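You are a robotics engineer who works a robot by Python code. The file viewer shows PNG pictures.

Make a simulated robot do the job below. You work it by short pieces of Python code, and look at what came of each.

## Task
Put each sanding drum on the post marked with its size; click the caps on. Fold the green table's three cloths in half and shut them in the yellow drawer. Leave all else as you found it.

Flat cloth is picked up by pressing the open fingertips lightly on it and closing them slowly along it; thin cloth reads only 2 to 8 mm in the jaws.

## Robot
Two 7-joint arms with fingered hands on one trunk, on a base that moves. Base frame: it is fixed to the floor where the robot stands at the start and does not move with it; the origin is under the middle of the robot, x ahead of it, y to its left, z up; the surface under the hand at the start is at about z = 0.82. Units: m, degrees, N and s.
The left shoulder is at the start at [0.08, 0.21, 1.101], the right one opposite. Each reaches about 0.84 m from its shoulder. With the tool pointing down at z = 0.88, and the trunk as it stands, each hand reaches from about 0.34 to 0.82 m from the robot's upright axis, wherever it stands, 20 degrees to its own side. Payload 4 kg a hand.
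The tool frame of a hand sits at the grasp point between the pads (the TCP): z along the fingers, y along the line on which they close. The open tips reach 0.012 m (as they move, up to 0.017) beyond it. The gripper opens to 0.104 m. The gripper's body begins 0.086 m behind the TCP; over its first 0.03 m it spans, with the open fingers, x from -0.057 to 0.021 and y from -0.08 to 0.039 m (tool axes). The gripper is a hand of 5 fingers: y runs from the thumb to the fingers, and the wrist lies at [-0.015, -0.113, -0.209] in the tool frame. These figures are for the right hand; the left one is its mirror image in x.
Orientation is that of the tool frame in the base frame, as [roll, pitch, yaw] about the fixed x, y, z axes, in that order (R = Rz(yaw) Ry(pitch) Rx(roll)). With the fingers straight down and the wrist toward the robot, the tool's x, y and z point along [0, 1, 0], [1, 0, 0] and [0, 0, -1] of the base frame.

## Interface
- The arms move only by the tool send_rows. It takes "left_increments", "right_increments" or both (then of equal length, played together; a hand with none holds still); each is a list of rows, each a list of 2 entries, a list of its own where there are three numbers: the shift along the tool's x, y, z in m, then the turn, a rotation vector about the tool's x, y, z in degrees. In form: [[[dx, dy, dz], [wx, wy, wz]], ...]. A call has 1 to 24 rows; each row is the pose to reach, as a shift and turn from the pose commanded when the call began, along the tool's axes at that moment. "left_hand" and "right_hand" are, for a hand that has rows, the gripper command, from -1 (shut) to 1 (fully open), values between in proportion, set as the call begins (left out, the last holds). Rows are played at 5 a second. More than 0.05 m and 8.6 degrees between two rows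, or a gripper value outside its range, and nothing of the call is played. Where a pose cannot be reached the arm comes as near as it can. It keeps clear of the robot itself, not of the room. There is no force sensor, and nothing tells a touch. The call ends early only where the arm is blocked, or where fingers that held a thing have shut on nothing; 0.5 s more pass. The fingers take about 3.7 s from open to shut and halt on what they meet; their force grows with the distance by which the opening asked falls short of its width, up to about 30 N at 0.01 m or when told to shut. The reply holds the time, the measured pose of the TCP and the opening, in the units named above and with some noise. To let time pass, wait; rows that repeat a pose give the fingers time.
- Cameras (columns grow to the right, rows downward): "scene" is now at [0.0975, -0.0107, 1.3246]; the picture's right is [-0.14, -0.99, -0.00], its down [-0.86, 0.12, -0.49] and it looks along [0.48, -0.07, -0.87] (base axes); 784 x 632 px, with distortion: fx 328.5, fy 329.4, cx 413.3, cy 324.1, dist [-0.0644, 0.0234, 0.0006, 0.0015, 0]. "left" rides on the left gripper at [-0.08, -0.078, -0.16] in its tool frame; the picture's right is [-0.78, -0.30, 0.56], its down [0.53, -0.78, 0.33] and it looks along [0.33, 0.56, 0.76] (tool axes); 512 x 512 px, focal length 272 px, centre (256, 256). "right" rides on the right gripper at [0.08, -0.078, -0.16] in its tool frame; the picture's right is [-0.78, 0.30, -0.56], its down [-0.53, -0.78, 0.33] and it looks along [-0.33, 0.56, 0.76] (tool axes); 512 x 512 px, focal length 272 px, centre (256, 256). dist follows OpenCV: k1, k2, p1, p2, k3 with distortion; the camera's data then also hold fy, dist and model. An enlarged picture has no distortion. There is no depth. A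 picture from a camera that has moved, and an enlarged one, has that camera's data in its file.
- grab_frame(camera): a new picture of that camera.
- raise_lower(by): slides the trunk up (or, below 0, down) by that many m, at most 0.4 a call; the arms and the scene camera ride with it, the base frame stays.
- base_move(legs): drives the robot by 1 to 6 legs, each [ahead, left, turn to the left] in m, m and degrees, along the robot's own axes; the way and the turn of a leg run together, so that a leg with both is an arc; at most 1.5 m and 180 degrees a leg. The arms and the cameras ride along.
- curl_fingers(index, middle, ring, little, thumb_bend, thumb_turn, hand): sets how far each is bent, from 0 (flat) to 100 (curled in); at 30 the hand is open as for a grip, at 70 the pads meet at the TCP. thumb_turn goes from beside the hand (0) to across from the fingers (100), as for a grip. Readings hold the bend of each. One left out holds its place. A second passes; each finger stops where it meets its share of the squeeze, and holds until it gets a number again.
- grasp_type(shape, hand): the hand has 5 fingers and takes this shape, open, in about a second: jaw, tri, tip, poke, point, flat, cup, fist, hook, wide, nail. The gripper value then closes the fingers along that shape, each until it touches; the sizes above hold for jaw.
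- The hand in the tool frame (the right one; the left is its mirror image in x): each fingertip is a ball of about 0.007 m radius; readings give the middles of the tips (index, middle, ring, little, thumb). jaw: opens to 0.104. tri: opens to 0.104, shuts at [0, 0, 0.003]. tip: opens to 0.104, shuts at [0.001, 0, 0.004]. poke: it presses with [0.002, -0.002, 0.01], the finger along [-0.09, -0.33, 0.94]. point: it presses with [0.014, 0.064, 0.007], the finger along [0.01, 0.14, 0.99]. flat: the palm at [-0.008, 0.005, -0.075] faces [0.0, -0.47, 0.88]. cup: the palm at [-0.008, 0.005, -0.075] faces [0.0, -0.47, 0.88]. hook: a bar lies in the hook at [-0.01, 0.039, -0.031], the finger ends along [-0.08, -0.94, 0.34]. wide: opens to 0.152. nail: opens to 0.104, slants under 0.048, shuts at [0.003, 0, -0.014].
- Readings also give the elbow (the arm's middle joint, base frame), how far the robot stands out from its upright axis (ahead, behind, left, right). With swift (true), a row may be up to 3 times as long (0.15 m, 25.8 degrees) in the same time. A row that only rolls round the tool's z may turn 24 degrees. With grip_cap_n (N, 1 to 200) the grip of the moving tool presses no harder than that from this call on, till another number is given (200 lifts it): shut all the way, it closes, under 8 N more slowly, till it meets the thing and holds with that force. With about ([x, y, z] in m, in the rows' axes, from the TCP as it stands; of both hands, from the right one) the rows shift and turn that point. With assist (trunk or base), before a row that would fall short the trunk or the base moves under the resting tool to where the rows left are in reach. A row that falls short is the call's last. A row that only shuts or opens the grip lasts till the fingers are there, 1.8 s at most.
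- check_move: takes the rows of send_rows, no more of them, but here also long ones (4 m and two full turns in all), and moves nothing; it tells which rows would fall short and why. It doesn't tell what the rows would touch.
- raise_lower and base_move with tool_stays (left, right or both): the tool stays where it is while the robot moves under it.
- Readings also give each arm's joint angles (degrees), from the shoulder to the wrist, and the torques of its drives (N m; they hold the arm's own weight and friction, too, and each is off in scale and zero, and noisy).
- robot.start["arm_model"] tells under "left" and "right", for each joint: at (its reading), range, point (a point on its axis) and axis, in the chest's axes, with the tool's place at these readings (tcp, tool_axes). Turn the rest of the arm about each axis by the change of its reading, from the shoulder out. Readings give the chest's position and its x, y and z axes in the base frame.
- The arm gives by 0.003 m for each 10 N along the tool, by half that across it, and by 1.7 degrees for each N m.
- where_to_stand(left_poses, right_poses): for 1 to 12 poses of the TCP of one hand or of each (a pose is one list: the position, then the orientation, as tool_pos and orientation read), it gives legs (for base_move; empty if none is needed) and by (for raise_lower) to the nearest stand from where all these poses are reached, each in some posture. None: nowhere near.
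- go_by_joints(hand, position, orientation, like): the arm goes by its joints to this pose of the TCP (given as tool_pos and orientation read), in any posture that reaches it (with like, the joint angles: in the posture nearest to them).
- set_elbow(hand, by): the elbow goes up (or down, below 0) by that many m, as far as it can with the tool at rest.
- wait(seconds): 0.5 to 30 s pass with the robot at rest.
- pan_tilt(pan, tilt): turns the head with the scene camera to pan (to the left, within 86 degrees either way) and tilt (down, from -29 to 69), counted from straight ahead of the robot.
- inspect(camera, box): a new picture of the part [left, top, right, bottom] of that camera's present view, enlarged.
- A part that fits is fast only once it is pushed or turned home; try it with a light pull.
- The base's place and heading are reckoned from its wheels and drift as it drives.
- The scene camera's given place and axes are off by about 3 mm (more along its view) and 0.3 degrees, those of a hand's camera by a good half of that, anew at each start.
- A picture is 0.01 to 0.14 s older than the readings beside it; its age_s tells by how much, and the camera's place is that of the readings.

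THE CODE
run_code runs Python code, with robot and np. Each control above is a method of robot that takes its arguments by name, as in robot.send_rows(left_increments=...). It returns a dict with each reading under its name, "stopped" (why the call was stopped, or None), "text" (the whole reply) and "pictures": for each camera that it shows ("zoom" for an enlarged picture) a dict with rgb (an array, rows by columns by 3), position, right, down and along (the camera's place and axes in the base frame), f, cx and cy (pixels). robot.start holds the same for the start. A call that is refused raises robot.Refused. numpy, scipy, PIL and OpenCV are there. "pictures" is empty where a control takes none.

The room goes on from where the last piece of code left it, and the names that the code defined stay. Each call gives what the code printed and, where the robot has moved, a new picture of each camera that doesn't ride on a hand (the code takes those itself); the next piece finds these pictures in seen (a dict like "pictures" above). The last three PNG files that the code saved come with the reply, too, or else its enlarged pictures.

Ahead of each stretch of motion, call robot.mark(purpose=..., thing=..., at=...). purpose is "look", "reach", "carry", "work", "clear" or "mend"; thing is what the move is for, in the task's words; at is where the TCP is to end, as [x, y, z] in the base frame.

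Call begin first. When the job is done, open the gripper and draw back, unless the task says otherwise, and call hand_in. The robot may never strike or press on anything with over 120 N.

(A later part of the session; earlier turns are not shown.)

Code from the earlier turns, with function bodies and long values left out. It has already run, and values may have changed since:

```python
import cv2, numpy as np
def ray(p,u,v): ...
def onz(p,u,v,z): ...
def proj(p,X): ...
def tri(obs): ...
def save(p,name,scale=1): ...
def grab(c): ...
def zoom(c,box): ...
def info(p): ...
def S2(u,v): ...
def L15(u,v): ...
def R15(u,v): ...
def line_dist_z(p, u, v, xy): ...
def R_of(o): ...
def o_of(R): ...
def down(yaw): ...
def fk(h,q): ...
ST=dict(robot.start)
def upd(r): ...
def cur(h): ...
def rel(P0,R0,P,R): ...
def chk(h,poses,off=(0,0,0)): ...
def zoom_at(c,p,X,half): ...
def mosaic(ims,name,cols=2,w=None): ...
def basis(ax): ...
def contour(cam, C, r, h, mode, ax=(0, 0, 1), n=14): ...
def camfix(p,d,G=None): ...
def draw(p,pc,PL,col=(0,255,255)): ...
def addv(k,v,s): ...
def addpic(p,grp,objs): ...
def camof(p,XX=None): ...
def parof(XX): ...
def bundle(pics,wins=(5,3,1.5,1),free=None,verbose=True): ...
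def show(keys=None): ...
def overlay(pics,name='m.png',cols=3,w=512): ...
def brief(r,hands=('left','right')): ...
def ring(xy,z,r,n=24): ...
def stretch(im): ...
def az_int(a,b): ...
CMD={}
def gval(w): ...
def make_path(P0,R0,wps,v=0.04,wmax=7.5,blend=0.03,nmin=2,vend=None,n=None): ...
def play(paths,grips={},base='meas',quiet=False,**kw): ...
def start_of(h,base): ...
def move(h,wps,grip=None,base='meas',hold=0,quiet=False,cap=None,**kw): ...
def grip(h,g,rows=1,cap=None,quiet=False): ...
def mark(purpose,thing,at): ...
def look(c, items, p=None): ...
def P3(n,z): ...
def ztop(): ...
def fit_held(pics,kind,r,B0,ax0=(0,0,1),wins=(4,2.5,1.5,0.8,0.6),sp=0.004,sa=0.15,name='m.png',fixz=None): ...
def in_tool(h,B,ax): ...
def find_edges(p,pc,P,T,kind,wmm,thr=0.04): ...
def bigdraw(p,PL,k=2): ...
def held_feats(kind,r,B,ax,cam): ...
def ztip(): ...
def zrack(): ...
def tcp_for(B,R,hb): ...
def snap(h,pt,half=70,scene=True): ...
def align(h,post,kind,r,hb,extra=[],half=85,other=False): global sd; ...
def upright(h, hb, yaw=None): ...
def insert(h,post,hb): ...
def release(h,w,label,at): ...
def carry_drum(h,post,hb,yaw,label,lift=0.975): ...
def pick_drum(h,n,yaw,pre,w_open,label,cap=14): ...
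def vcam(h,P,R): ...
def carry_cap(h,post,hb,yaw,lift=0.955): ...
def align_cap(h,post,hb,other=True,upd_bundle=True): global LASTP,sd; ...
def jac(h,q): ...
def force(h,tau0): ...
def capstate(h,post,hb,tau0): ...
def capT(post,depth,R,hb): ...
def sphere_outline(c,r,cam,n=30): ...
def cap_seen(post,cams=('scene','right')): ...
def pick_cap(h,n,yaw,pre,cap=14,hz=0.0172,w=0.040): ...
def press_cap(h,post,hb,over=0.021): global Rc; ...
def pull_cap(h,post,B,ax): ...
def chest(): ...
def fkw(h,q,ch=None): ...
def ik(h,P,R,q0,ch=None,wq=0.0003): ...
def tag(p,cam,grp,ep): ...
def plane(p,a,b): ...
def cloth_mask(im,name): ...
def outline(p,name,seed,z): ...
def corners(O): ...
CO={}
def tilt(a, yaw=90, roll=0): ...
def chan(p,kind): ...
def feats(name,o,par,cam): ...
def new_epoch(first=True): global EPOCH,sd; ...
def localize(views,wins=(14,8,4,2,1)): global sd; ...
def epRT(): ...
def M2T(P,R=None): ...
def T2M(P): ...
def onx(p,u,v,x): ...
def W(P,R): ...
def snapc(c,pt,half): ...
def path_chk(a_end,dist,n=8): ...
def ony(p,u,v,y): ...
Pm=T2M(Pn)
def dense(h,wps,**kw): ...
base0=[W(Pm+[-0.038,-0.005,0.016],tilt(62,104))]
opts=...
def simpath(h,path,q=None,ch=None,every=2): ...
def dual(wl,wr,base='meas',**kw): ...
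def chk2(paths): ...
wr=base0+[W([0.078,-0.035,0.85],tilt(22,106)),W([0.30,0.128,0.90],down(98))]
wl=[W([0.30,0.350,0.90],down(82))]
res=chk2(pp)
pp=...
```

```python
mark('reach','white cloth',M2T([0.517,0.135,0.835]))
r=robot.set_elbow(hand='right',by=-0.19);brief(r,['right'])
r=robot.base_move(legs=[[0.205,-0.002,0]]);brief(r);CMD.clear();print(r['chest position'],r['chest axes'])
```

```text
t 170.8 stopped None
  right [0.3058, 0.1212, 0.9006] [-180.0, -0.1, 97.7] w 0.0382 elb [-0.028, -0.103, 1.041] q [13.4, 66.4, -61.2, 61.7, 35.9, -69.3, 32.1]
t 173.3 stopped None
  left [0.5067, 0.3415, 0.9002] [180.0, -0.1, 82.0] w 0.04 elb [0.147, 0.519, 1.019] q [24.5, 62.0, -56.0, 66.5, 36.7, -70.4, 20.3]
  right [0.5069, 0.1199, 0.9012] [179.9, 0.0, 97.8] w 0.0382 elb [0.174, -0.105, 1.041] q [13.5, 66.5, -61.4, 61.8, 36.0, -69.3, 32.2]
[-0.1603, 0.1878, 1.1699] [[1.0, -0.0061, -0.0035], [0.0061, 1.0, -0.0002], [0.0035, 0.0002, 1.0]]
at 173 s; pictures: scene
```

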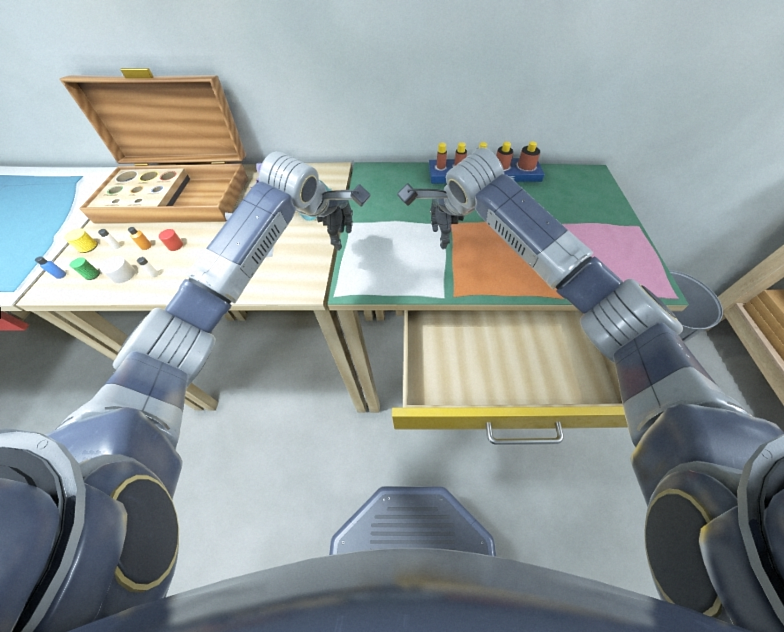

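```python
new_epoch()
pics=localize([([0.875,-0.02,0.88],53,['p1','p5','k1','k2','k4','k5']),([0.45,0.25,0.82],70,['tn','tl']),([0.42,-0.05,0.82],60,['tn'])])
pl_=snapc('left',None,None);pr_=snapc('right',None,None)
mosaic([draw(p,camof(p),[np.c_[CO['white'][::25,:2],np.full(len(CO['white'][::25]),0.822)]],(255,0,0)) for p in (pl_,pr_)],'m.png',2,750)
print(T2M(cur('left')[0]),T2M(cur('right')[0]))
def pair(x,yc,z,half=0.105,a=0,yw=6): return W([x,yc+half,z],tilt(a,90-yw)),W([x,yc-half,z],tilt(a,90+yw))
def chkpairs(prs): return chk2({'left':[p[0] for p in prs],'right':[p[1] for p in prs]})
for yw in (3,6):
    print(yw,chkpairs([pair(0.517,0.238,0.834,yw=yw),pair(0.517,0.238,0.96,yw=yw),pair(0.43,0.1,0.96,yw=yw),pair(0.35,-0.03,0.93,yw=yw),pair(0.33,-0.03,0.83,yw=yw),pair(0.22,-0.03,0.74,a=15,yw=yw)]))
```

```text
ep4 [-1.4009  5.8351 -0.2281 -0.0816  1.5104  4.8504] +- [0.16 0.23 0.24 0.41 0.29 0.39]
[0.5036 0.3488 0.9002] [0.5049 0.1272 0.9012]
3 ['every row is in reach']
6 ['every row is in reach']
at 173 s; pictures: scene, m.png
```

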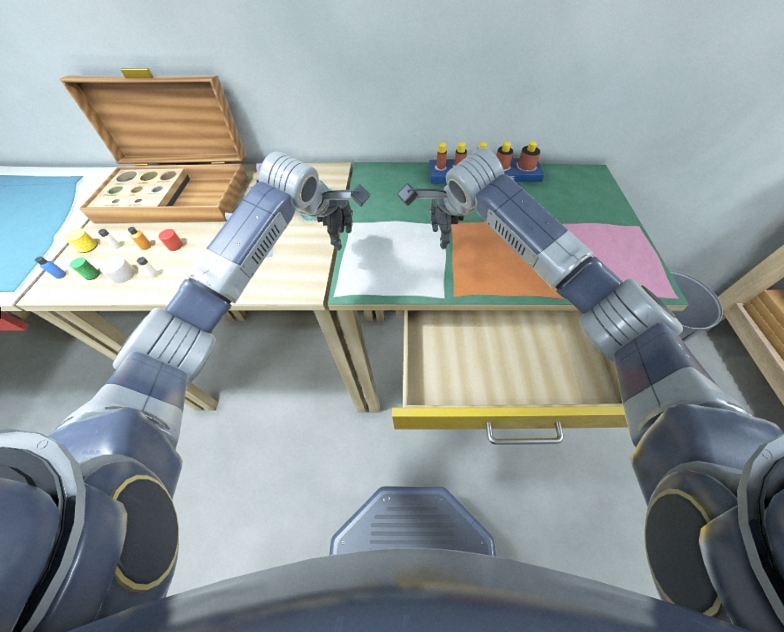

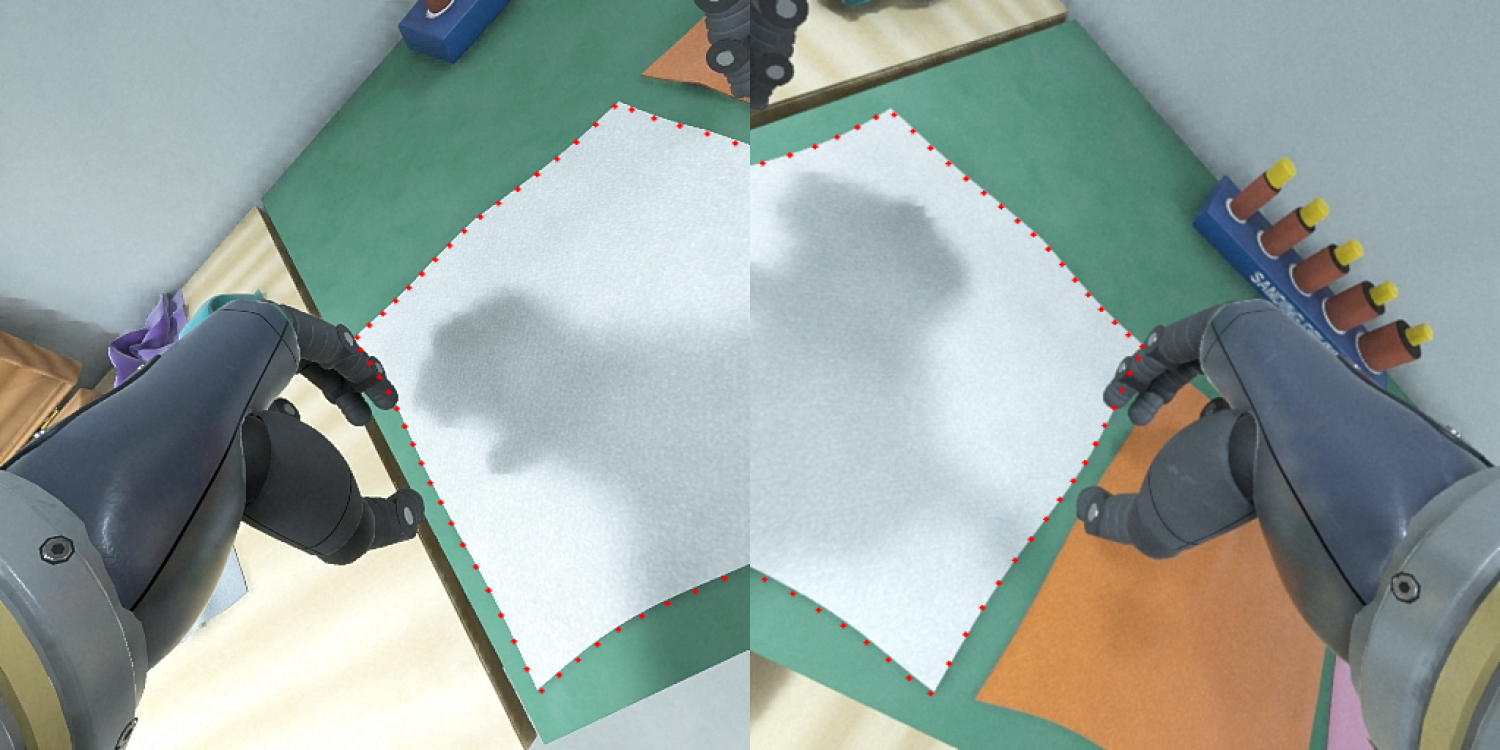

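```python
def both(wl,wr,gl=None,base='meas',quiet=False,cap=None,hold=0,**kw):
    pp=dual(wl,wr,base,**kw)
    if hold: pp={h:p+[p[-1]]*hold for h,p in pp.items()}
    ex={} if cap is None else dict(grip_cap_n=cap)
    r=play(pp,{} if gl is None else {'left':gl,'right':gl},base,quiet,**ex);return r
def dev():
    for h in('left','right'):
        if h in CMD: print(' ',h,'model pos',T2M(cur(h)[0]),'cmd-meas',(CMD[h][0]-cur(h)[0])*1e3,'w',ST[h+'_grip_width'],'tips',[ST[h+'_fingertips'][i] for i in(0,1,4)],'F',force(h,TAU[h]).round(1))
TAU={h:np.array(ST[h+'_joint torques']) for h in('left','right')}
PL=np.array([0.5175,0.342,0.8312]);PR=np.array([0.5145,0.134,0.8312]);RL=down(86);RR=down(94)
mark('reach','white cloth',M2T(PR))
r=both([W(PL+[0,0,0.02],RL),W(PL,RL)],[W(PR+[0,0,0.02],RR),W(PR,RR)],gl=gval(0.045),v=0.016,blend=0.015);dev()
def handviews(half=75,name='m.png'):
    zz=[snapc(h,T2M(cur(h)[0]),half) for h in('left','right')];mosaic(zz,name,2,700);return zz
handviews()
```

```text
t 175.2 stopped None
  left [0.5208, 0.3351, 0.8334] [179.8, 0.0, 85.8] w 0.0445 elb [0.143, 0.498, 0.999] q [20.5, 57.4, -56.8, 57.7, 30.7, -61.2, 24.0]
  right [0.5168, 0.1268, 0.8331] [179.9, 0.0, 93.6] w 0.0429 elb [0.167, -0.083, 1.019] q [9.1, 61.6, -62.3, 53.0, 29.8, -61.2, 37.2]
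  left model pos [0.5178 0.3425 0.8334] cmd-meas [-0.2723 -0.4858 -2.2   ] w 0.0445 tips [[-0.0093, 0.0305, 0.0037], [0.0094, 0.0299, 0.0031], [0.0001, -0.0305, 0.0029]] F [ 0.5 -1.2 -3.2]
  right model pos [0.5148 0.1342 0.8331] cmd-meas [-0.2811 -0.1688 -1.9   ] w 0.0429 tips [[0.0085, 0.0278, 0.0046], [-0.0084, 0.0292, 0.0039], [0.0002, -0.0308, 0.0026]] F [ 1.4  1.2 -3.3]
at 175 s; pictures: scene, m.png
```

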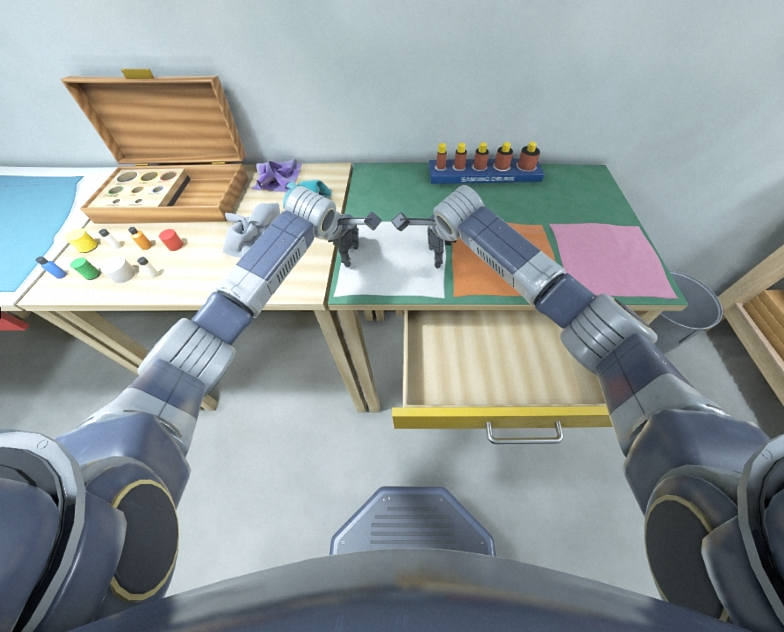

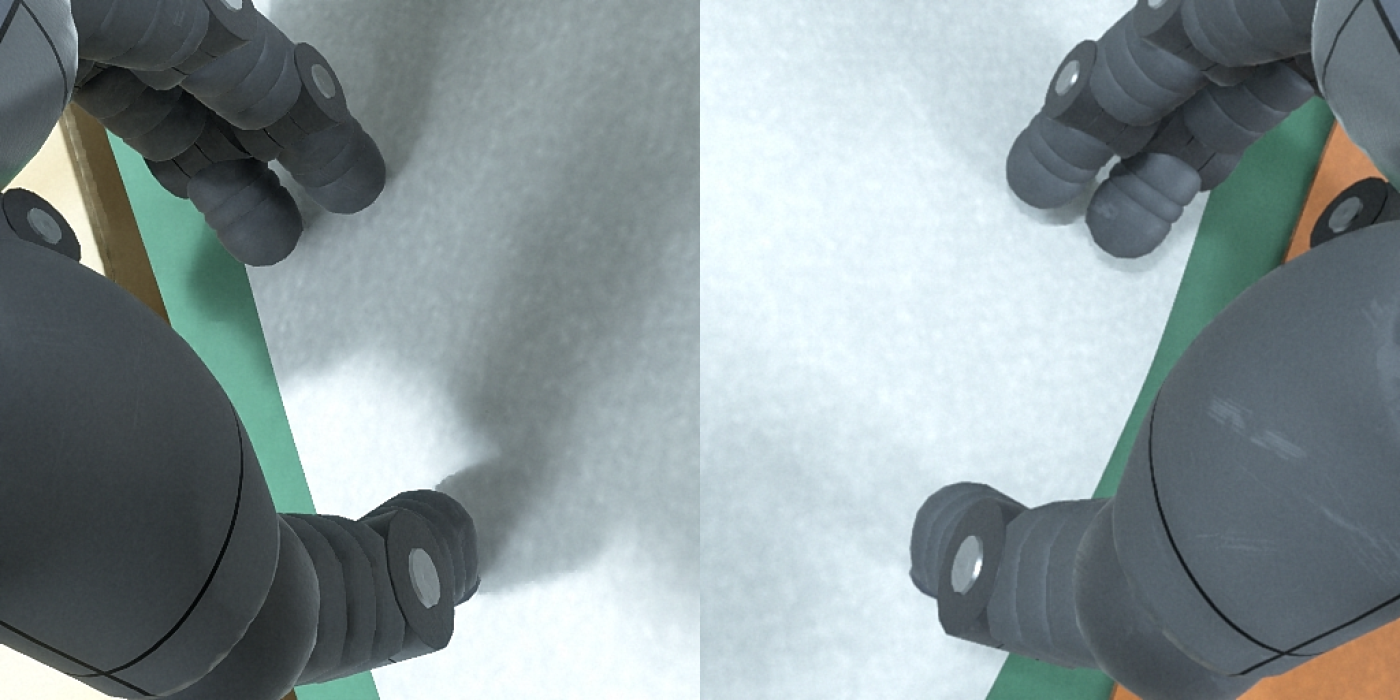

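```python
def grip2(g,rows=1,cap=None):
    ex={} if cap is None else dict(grip_cap_n=cap);z=[[[0,0,0],[0,0,0]]]*rows
    r=upd(robot.send_rows(left_increments=z,right_increments=z,left_hand=g,right_hand=g,**ex));print('t',r['time_s'],r['stopped']);return r
mark('work','white cloth',M2T(PR))
r=grip2(-1,cap=20);dev()
handviews(90);save(snapc('scene',[0.517,0.238,0.83],70),'s.png')
```

```text
t 178.5 None
  left model pos [0.5184 0.3423 0.8337] cmd-meas [-0.8723 -0.2858 -2.5   ] w 0.0013 tips [[-0.009, 0.0091, 0.0047], [0.0091, 0.016, 0.0032], [0.0021, 0.004, 0.0017]] F [-1.9 -0.4 -3.6]
  right model pos [0.5145 0.1343 0.8318] cmd-meas [ 0.0189 -0.2688 -0.6   ] w 0.0005 tips [[0.0099, -0.0021, 0.0031], [-0.0091, 0.0033, 0.0012], [-0.0005, -0.011, 0.0016]] F [-0.4 -0.4 -0.6]
at 179 s; pictures: scene, m.png, s.png
```

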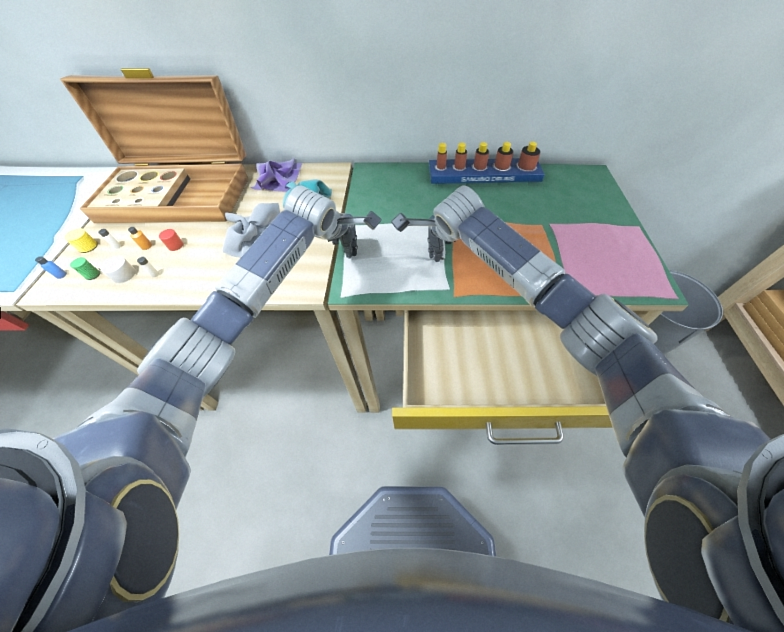

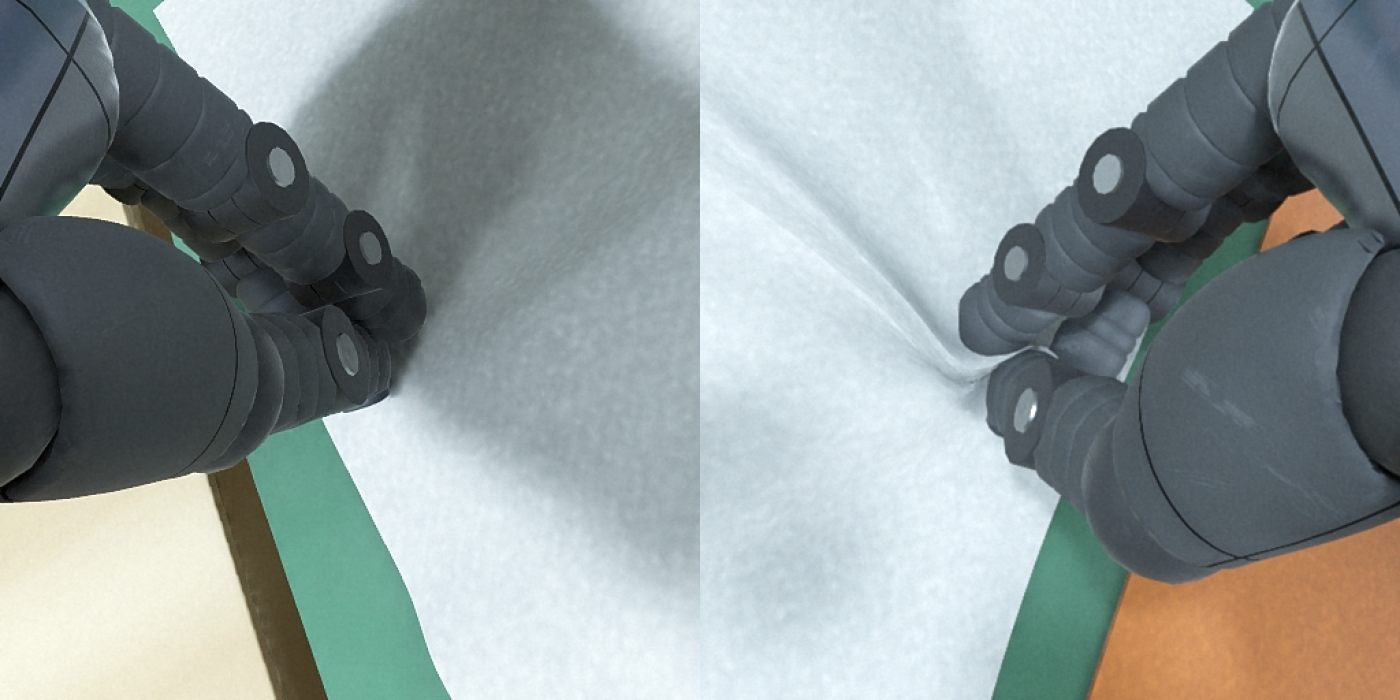

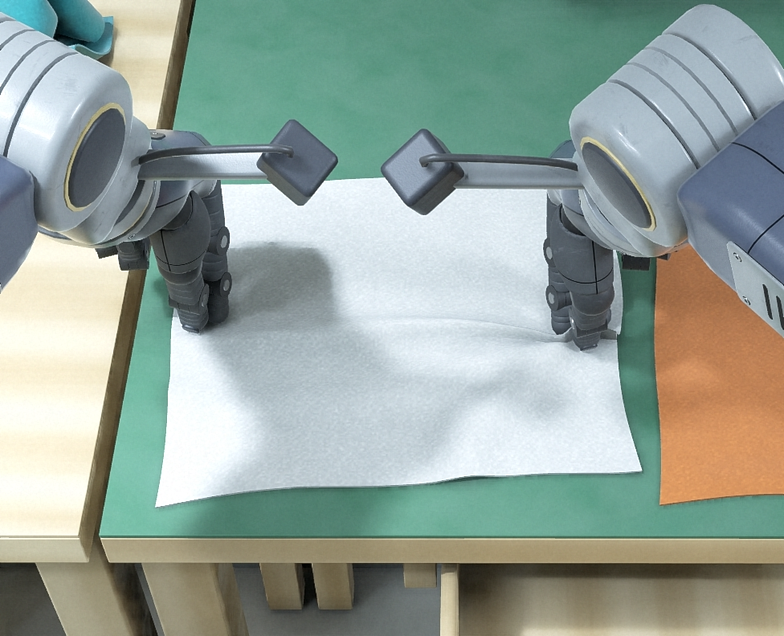

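```python
zs=snapc('scene',[0.517,0.238,0.83],70);zl=snapc('right',[0.525,0.342,0.83],43);zr_=snapc('left',[0.51,0.134,0.83],43)
pl_=snapc('left',None,None);pr_=snapc('right',None,None)
mosaic([zl,zr_,pl_,pr_],'m.png',2,700)
c=camof(zs);print('nl',onz(c,156,507,0.822),'nr',onz(c,642,472,0.822))
```

```text
nl [0.3902 0.3536 0.822 ] nr [0.4138 0.1078 0.822 ]
at 179 s; pictures: m.png
```

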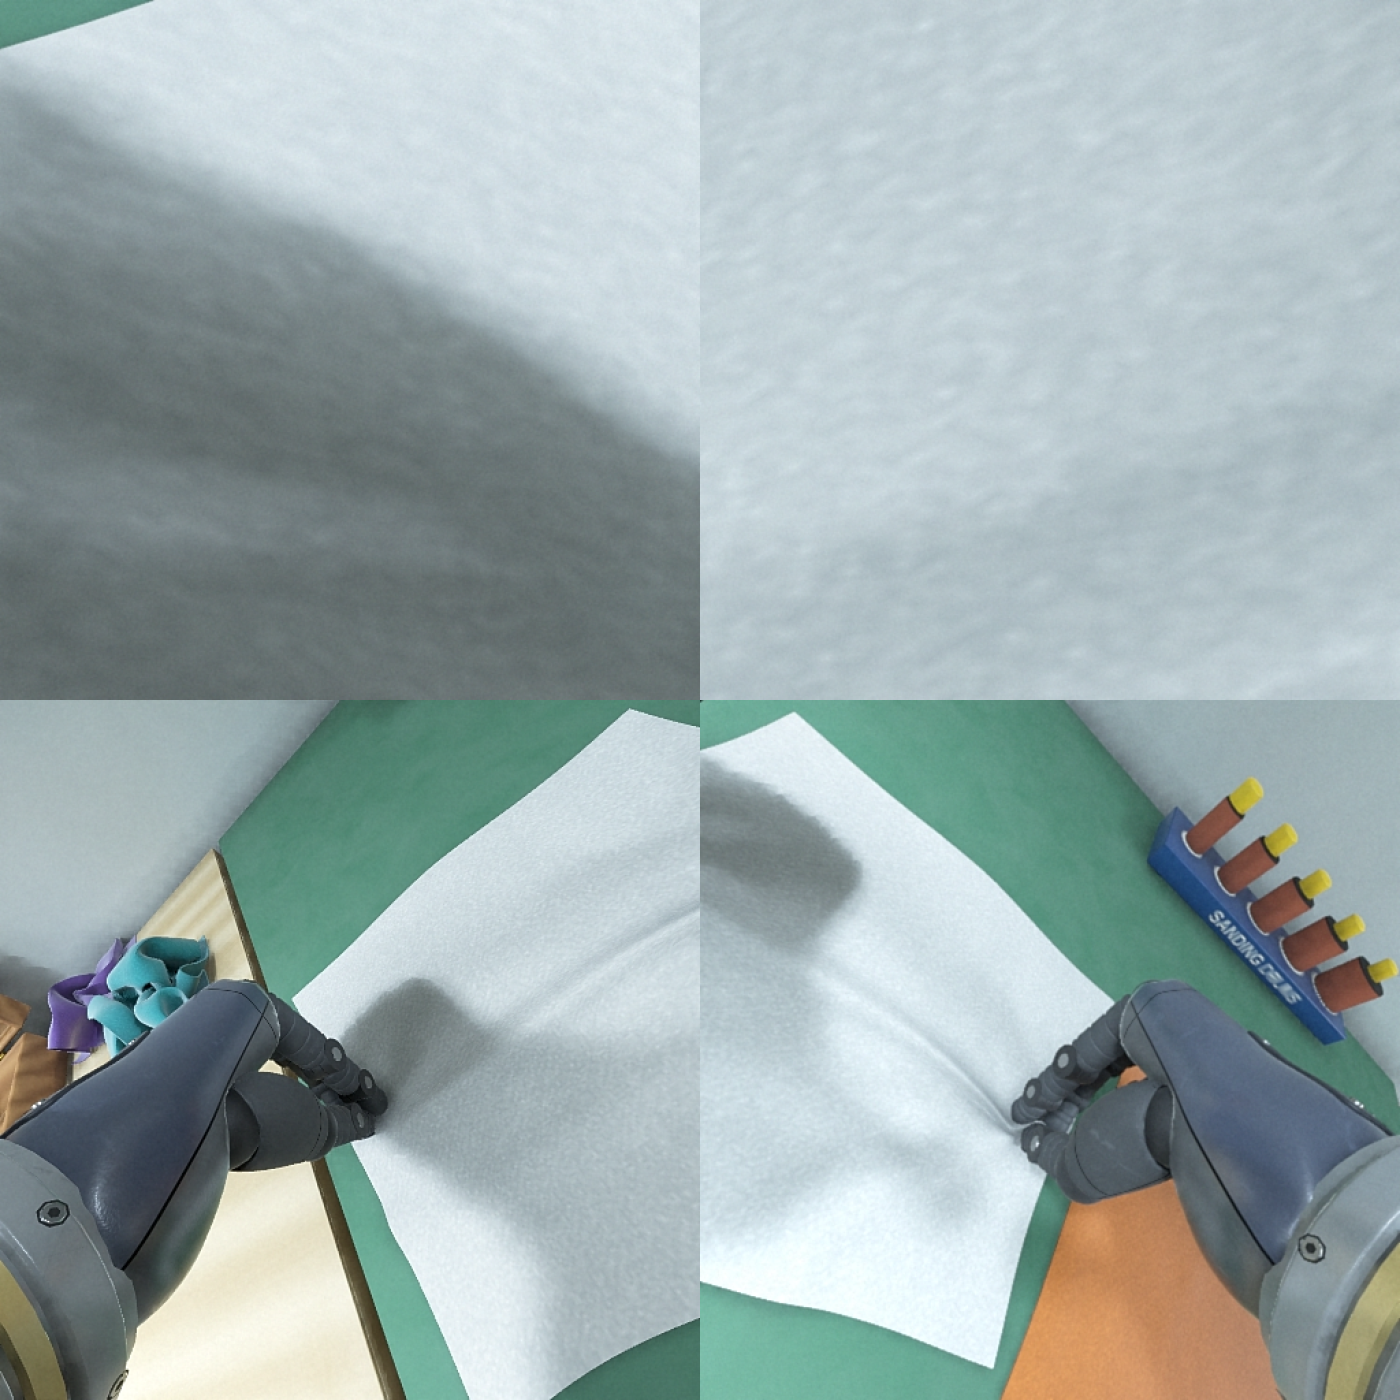

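```python
k=512/700;cl=camof(pl_);cr=camof(pr_)
print('fl',onz(cl,293*k,298*k,0.822),onz(cr,94*k,12*k,0.822),'fr',onz(cl,630*k,9*k,0.822),'nr',onz(cr,293*k,668*k,0.822))
print('left edge',[onz(cl,u*k,v*k,0.822)[:2] for u,v in [(353,455),(383,508),(412,578),(467,697)]])
print(corners(CO['white']))
P,R=cur('left');print([T2M(P+R@np.array(ST['left_fingertips'][i])) for i in(0,1,4)])
P,R=cur('right');print([T2M(P+R@np.array(ST['right_fingertips'][i])) for i in(0,1,4)])
zz=[snapc('left',[0.528,0.342,0.828],43),snapc('scene',[0.525,0.342,0.83],53)];mosaic(zz,'m.png',2,800)
```

```text
fl [0.6338 0.3591 0.822 ] [0.6337 0.3623 0.822 ] fr [0.6293 0.1128 0.822 ] nr [0.415  0.1079 0.822 ]
left edge [array([0.5082, 0.3601]), array([0.4774, 0.3554]), array([0.4466, 0.3551]), array([0.4057, 0.3526])]
{'fl': array([0.6424, 0.3617]), 'fr': array([0.6383, 0.1149]), 'nl': array([0.3915, 0.3687]), 'nr': array([0.3884, 0.1209])}
[array([0.5268, 0.3327, 0.829 ]), array([0.535 , 0.3503, 0.8305]), array([0.5225, 0.3441, 0.832 ])]
[array([0.5117, 0.144 , 0.8287]), array([0.5184, 0.1254, 0.8306]), array([0.5035, 0.133 , 0.8302])]
at 179 s; pictures: m.png
```

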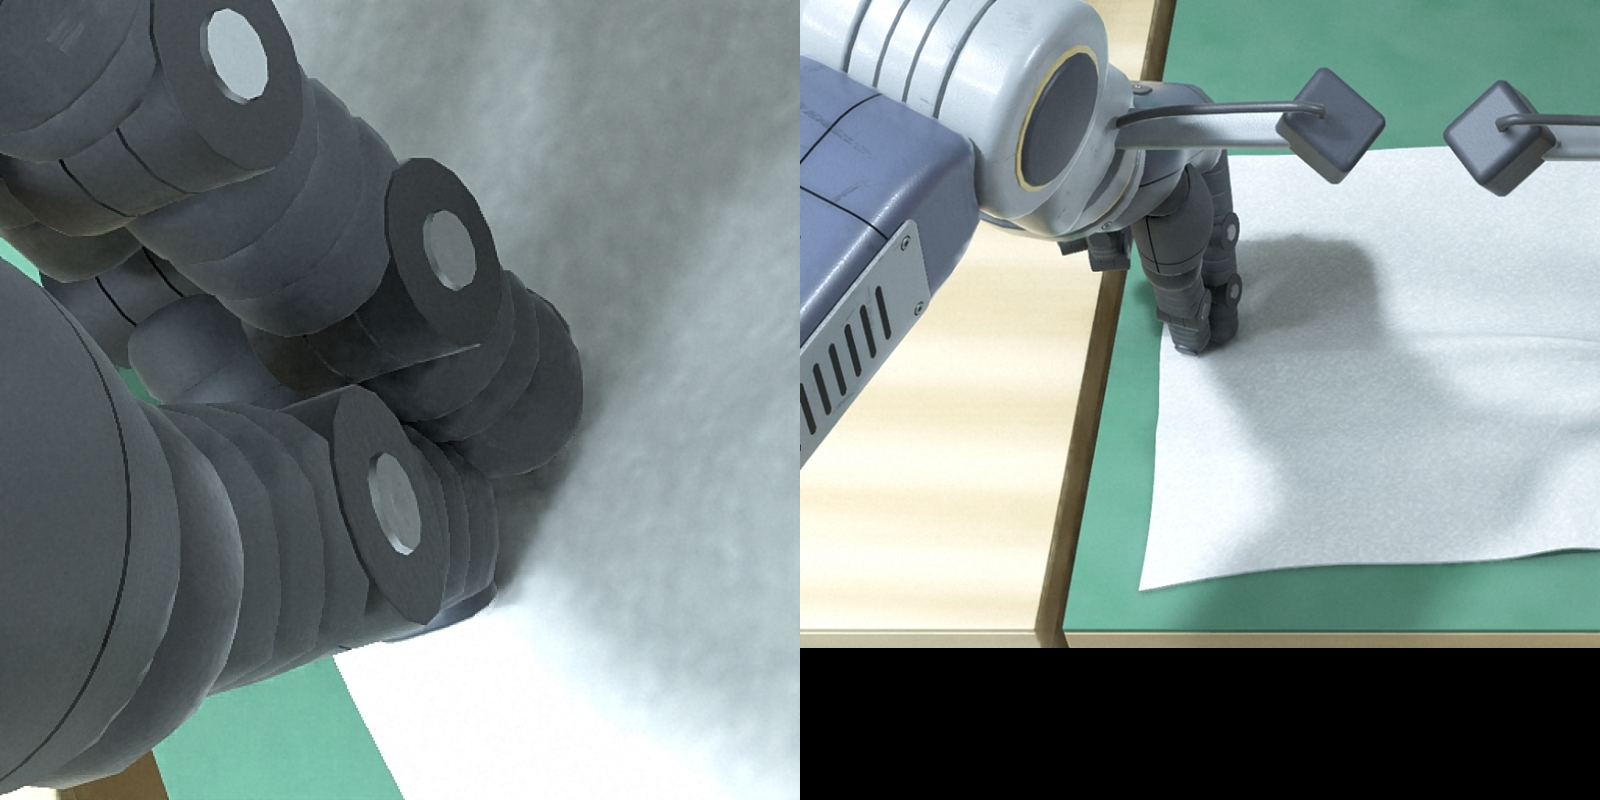

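```python
mark('mend','white cloth',M2T([0.52,0.134,0.845]))
r=both([W([0.5175,0.342,0.839],RL),W([0.516,0.338,0.846],tilt(1.5,86))],[W([0.5145,0.134,0.839],RR),W([0.524,0.132,0.846],tilt(1.5,94))],gl=gval(0.048),n=9);dev()
zs=snapc('scene',[0.517,0.238,0.83],70);pl_=snapc('left',None,None);pr_=snapc('right',None,None)
mosaic([pl_,pr_],'m.png',2,768);save(zs,'s.png')
```

```text
t 181.2 stopped None
  left [0.5183, 0.3301, 0.8435] [178.5, 0.0, 85.7] w 0.0476 elb [0.14, 0.5, 0.997] q [21.2, 56.9, -56.9, 61.1, 29.3, -62.3, 25.5]
  right [0.5261, 0.1241, 0.846] [178.7, 0.1, 93.6] w 0.0486 elb [0.17, -0.083, 1.024] q [9.1, 62.7, -61.6, 52.9, 29.7, -61.2, 36.7]
  left model pos [0.5153 0.3375 0.8435] cmd-meas [0.7083 0.5215 2.5   ] w 0.0476 tips [[-0.0081, 0.0311, 0.0047], [0.0092, 0.0305, 0.0042], [0.0001, -0.032, 0.0033]] F [ 1.7 -0.8 -1. ]
  right model pos [0.5241 0.1315 0.846 ] cmd-meas [-0.0909  0.4851  0.    ] w 0.0486 tips [[0.0087, 0.0313, 0.0033], [-0.0089, 0.0312, 0.0034], [0.0004, -0.0327, 0.0025]] F [1.  0.5 0.4]
at 181 s; pictures: scene, m.png, s.png
```

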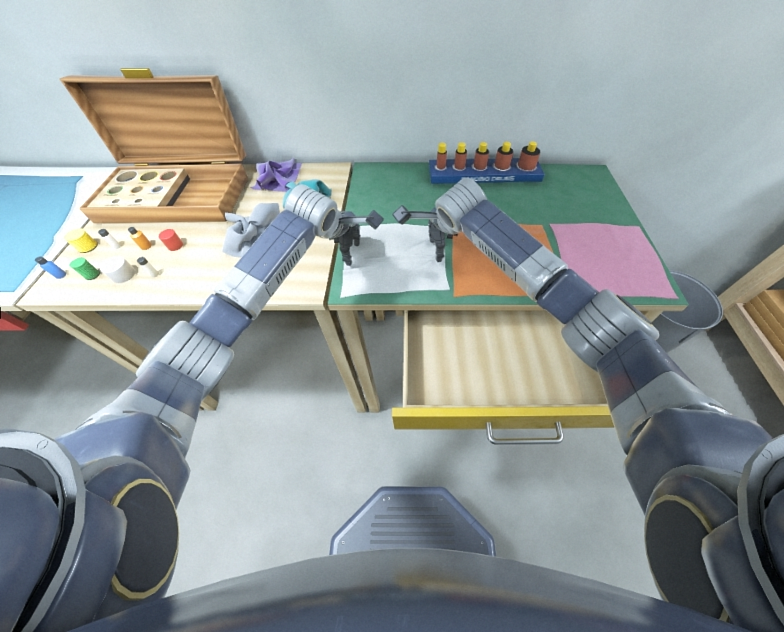

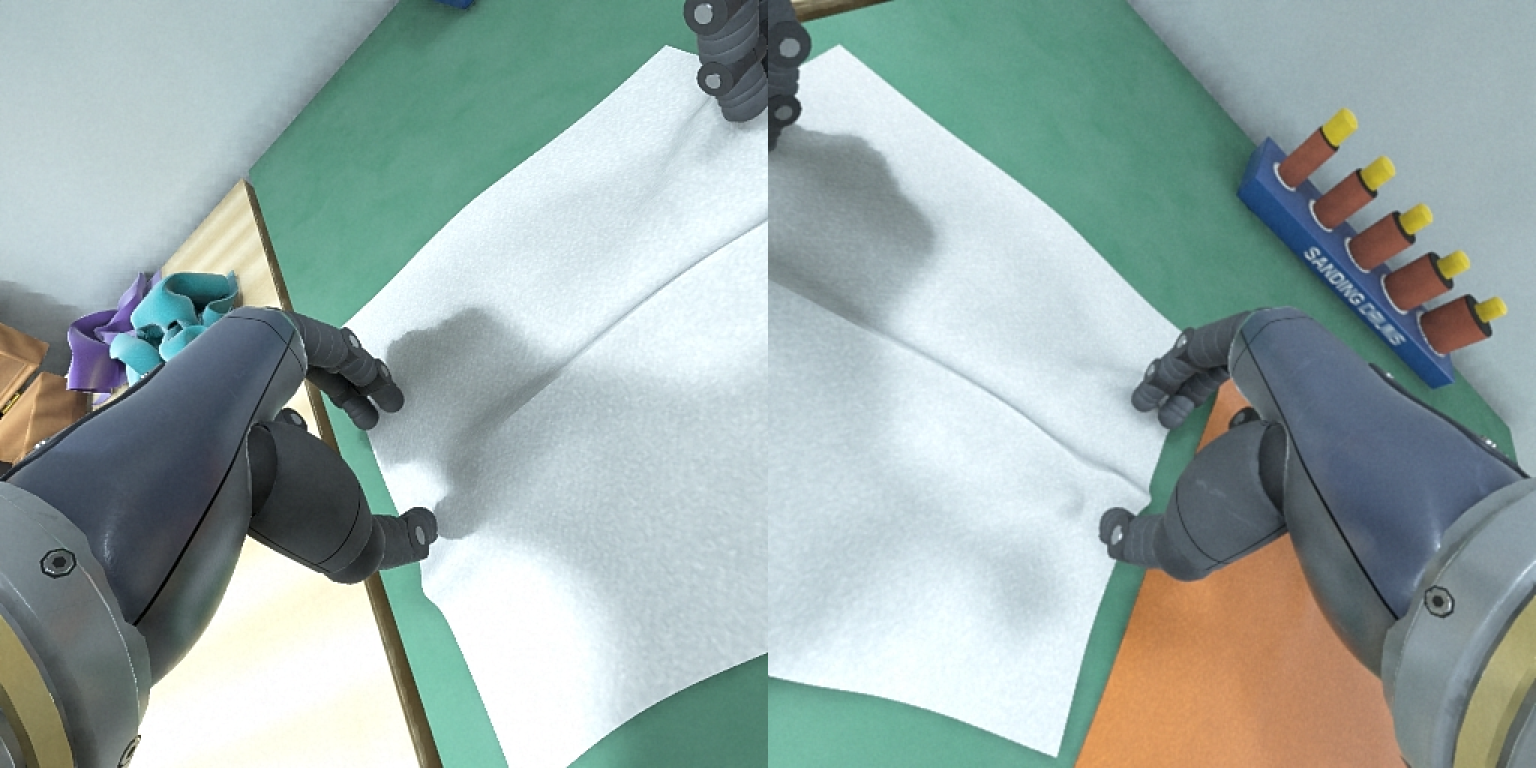

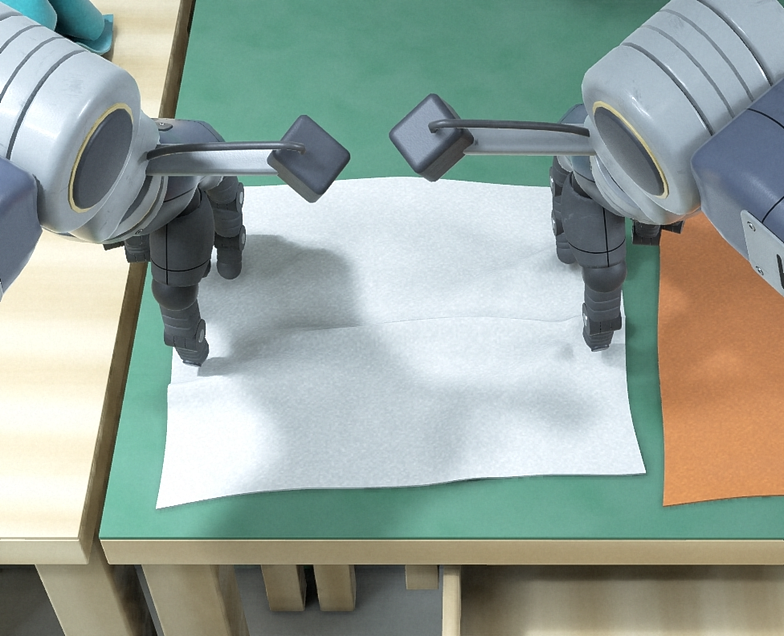

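```python
k=512/768;cl=camof(pl_);cr=camof(pr_);c=camof(zs)
print('fl',onz(cr,(839-768)*k,44*k,0.822),'fr',onz(cl,667*k,45*k,0.822),'nr',onz(cr,(1057-768)*k,757*k,0.822),onz(c,646,473,0.822),'nl',onz(c,156,509,0.822))
print('pleat R',onz(cr,(1150-768)*k,497*k,0.824),onz(cr,(1120-768)*k,472*k,0.824),'pleat L',onz(cl,500*k,425*k,0.824),'kink L',onz(cl,422*k,590*k,0.824))
print('edge L',onz(cl,375*k,460*k,0.822),onz(cl,400*k,520*k,0.822),'edge R',onz(cr,(1165-768)*k,440*k,0.822),onz(cr,(1125-768)*k,560*k,0.822))
```

```text
fl [0.6304 0.3647 0.822 ] fr [0.6312 0.1143 0.822 ] nr [0.4142 0.1076 0.822 ] [0.4138 0.1075 0.822 ] nl [0.3899 0.3536 0.822 ]
pleat R [0.52   0.1109 0.824 ] [0.5223 0.132  0.824 ] pleat L [0.5077 0.2902 0.824 ] kink L [0.4634 0.358  0.824 ]
edge L [0.5317 0.3576 0.822 ] [0.4961 0.3566 0.822 ] edge R [0.5551 0.1138 0.822 ] [0.4872 0.1104 0.822 ]
at 181 s; pictures: none, as the robot has not moved
```

```python
def press_on(PL,PR,w=0.048,a0=1.5,yw=6,pre=None,v=0.012):
    wl=[W(PL+[0,0,0.010],tilt(a0,90-yw)),W(PL,tilt(a0,90-yw))];wr=[W(PR+[0,0,0.010],tilt(a0,90+yw)),W(PR,tilt(a0,90+yw))]
    if pre: wl=pre[0]+wl;wr=pre[1]+wr
    r=both(wl,wr,gl=gval(w),v=v,blend=0.008,quiet=True);print(r['stopped']);dev()
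def gather(PL,PR,adv=0.021,a0=1.5,a1=6,yw=6,n=9,hold=3,cap=20,dz=0):
    pp={}
    for h,P,s in(('left',PL,-1),('right',PR,1)):
        pp[h]=[W(P+[adv*t,0,dz*t],tilt(a0+(a1-a0)*t**1.5,90+s*yw)) for t in np.linspace(0,1,n+1)[1:]];pp[h]+=[pp[h][-1]]*hold
    r=play(pp,{'left':-1,'right':-1},'cmd',True,grip_cap_n=cap);print(r['time_s'],r['stopped']);dev()
PL=np.array([0.508,0.337,0.8305]);PR=np.array([0.525,0.134,0.8305])
press_on(PL,PR)
mark('work','white cloth',M2T(PR+[0.021,0,0]))
gather(PL,PR)
handviews(90);zs=snapc('scene',[0.517,0.238,0.83],70);save(zs,'s.png')
```

```text
None
  left model pos [0.5074 0.3371 0.8338] cmd-meas [ 0.6036 -0.1397 -3.3   ] w 0.0476 tips [[-0.0081, 0.0311, 0.0047], [0.0092, 0.0305, 0.0042], [-0.0002, -0.0312, 0.0038]] F [ 3.3 -1.2 -5.3]
  right model pos [0.5247 0.1344 0.8332] cmd-meas [ 0.3187 -0.4197 -2.7   ] w 0.0486 tips [[0.0087, 0.0313, 0.0033], [-0.0089, 0.0312, 0.0034], [0.0004, -0.0327, 0.0025]] F [ 3.   1.5 -5.6]
184.9 None
  left model pos [0.526  0.3365 0.8362] cmd-meas [ 3.0033  0.4585 -5.7   ] w 0.0187 tips [[-0.0079, 0.0002, 0.0029], [0.0092, -0.0022, 0.0035], [-0.0011, -0.045, 0.0022]] F [ 8.7 -0.9 -9.6]
  right model pos [0.5435 0.1351 0.8358] cmd-meas [ 2.5185 -1.1216 -5.3   ] w 0.0117 tips [[0.0076, -0.0074, 0.0004], [-0.0093, -0.005, -0.0001], [-0.0001, -0.0357, 0.0025]] F [ 9.4  0.8 -9.3]
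at 186 s; pictures: scene, m.png, s.png
```

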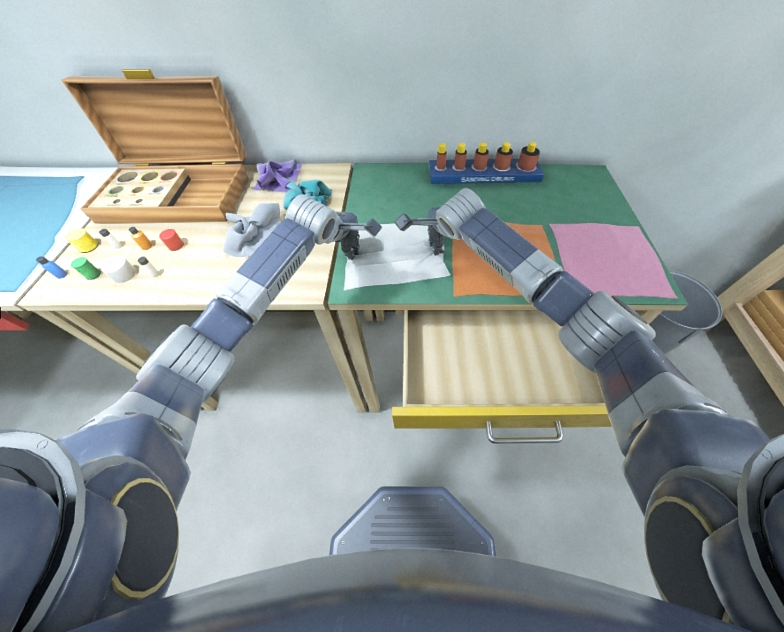

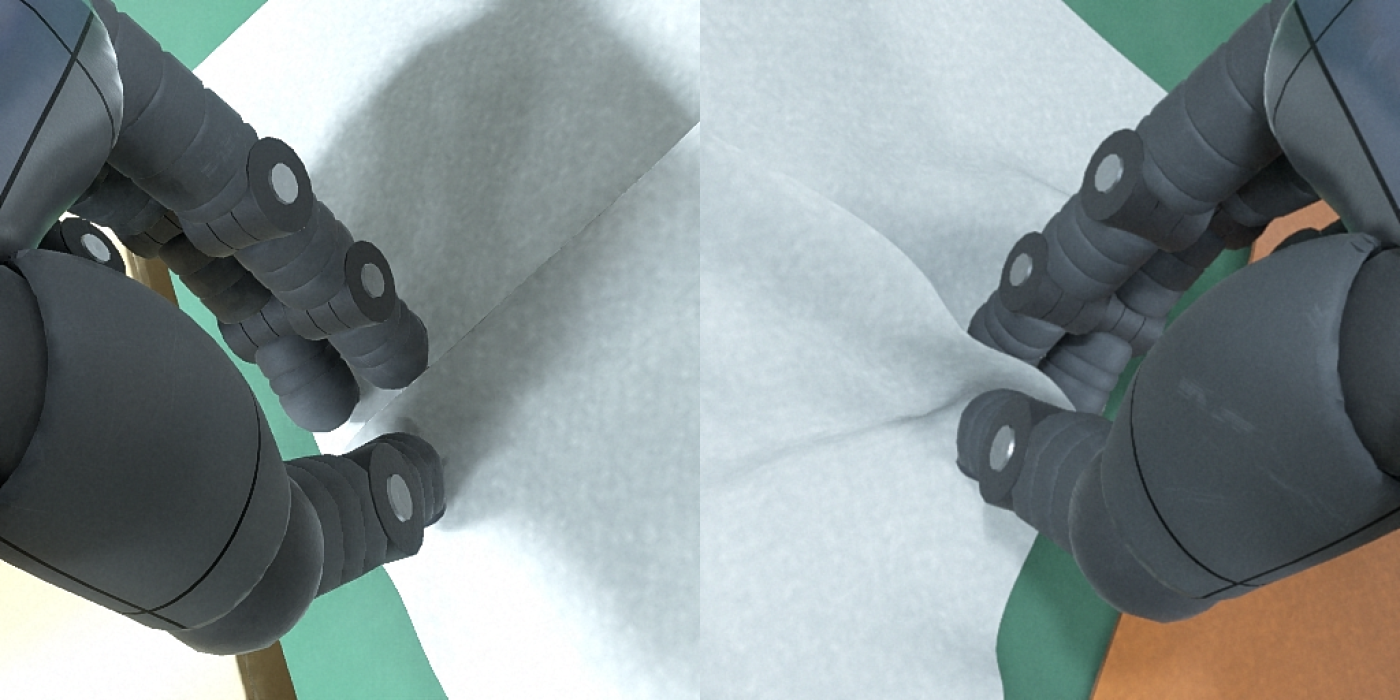

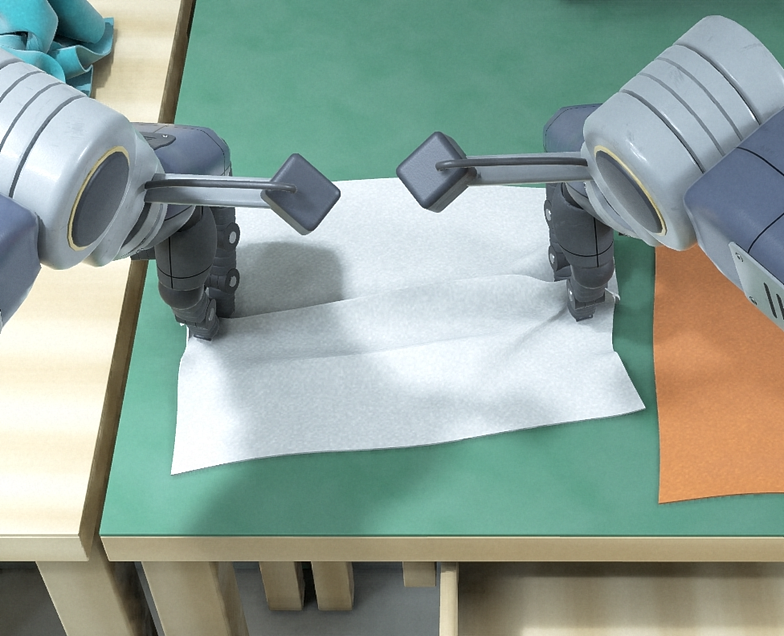

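```python
r=both([(CMD['left'][0]+[0,0,0.004],CMD['left'][1])],[(CMD['right'][0]+[0,0,0.004],CMD['right'][1])],base='cmd',n=4,hold=2,quiet=True);print(r['time_s'],r['stopped']);dev()
handviews(70);zs=snapc('scene',[0.517,0.238,0.83],70);save(zs,'s.png')
```

```text
187.9 None
  left model pos [0.5283 0.3373 0.8352] cmd-meas [ 0.7033 -0.3415 -0.7   ] w 0.0 tips [[-0.0094, -0.0018, 0.0026], [0.0098, -0.0085, -0.0011], [-0.0018, -0.0123, 0.0024]] F [ 1.2 -1.1 -2.1]
  right model pos [0.5459 0.1345 0.8346] cmd-meas [ 0.1185 -0.5216 -0.1   ] w 0.0 tips [[0.0066, -0.0035, 0.0019], [-0.0092, -0.0054, 0.0019], [0.0002, -0.0171, 0.0021]] F [-0.   0.   0.5]
at 188 s; pictures: scene, m.png, s.png
```

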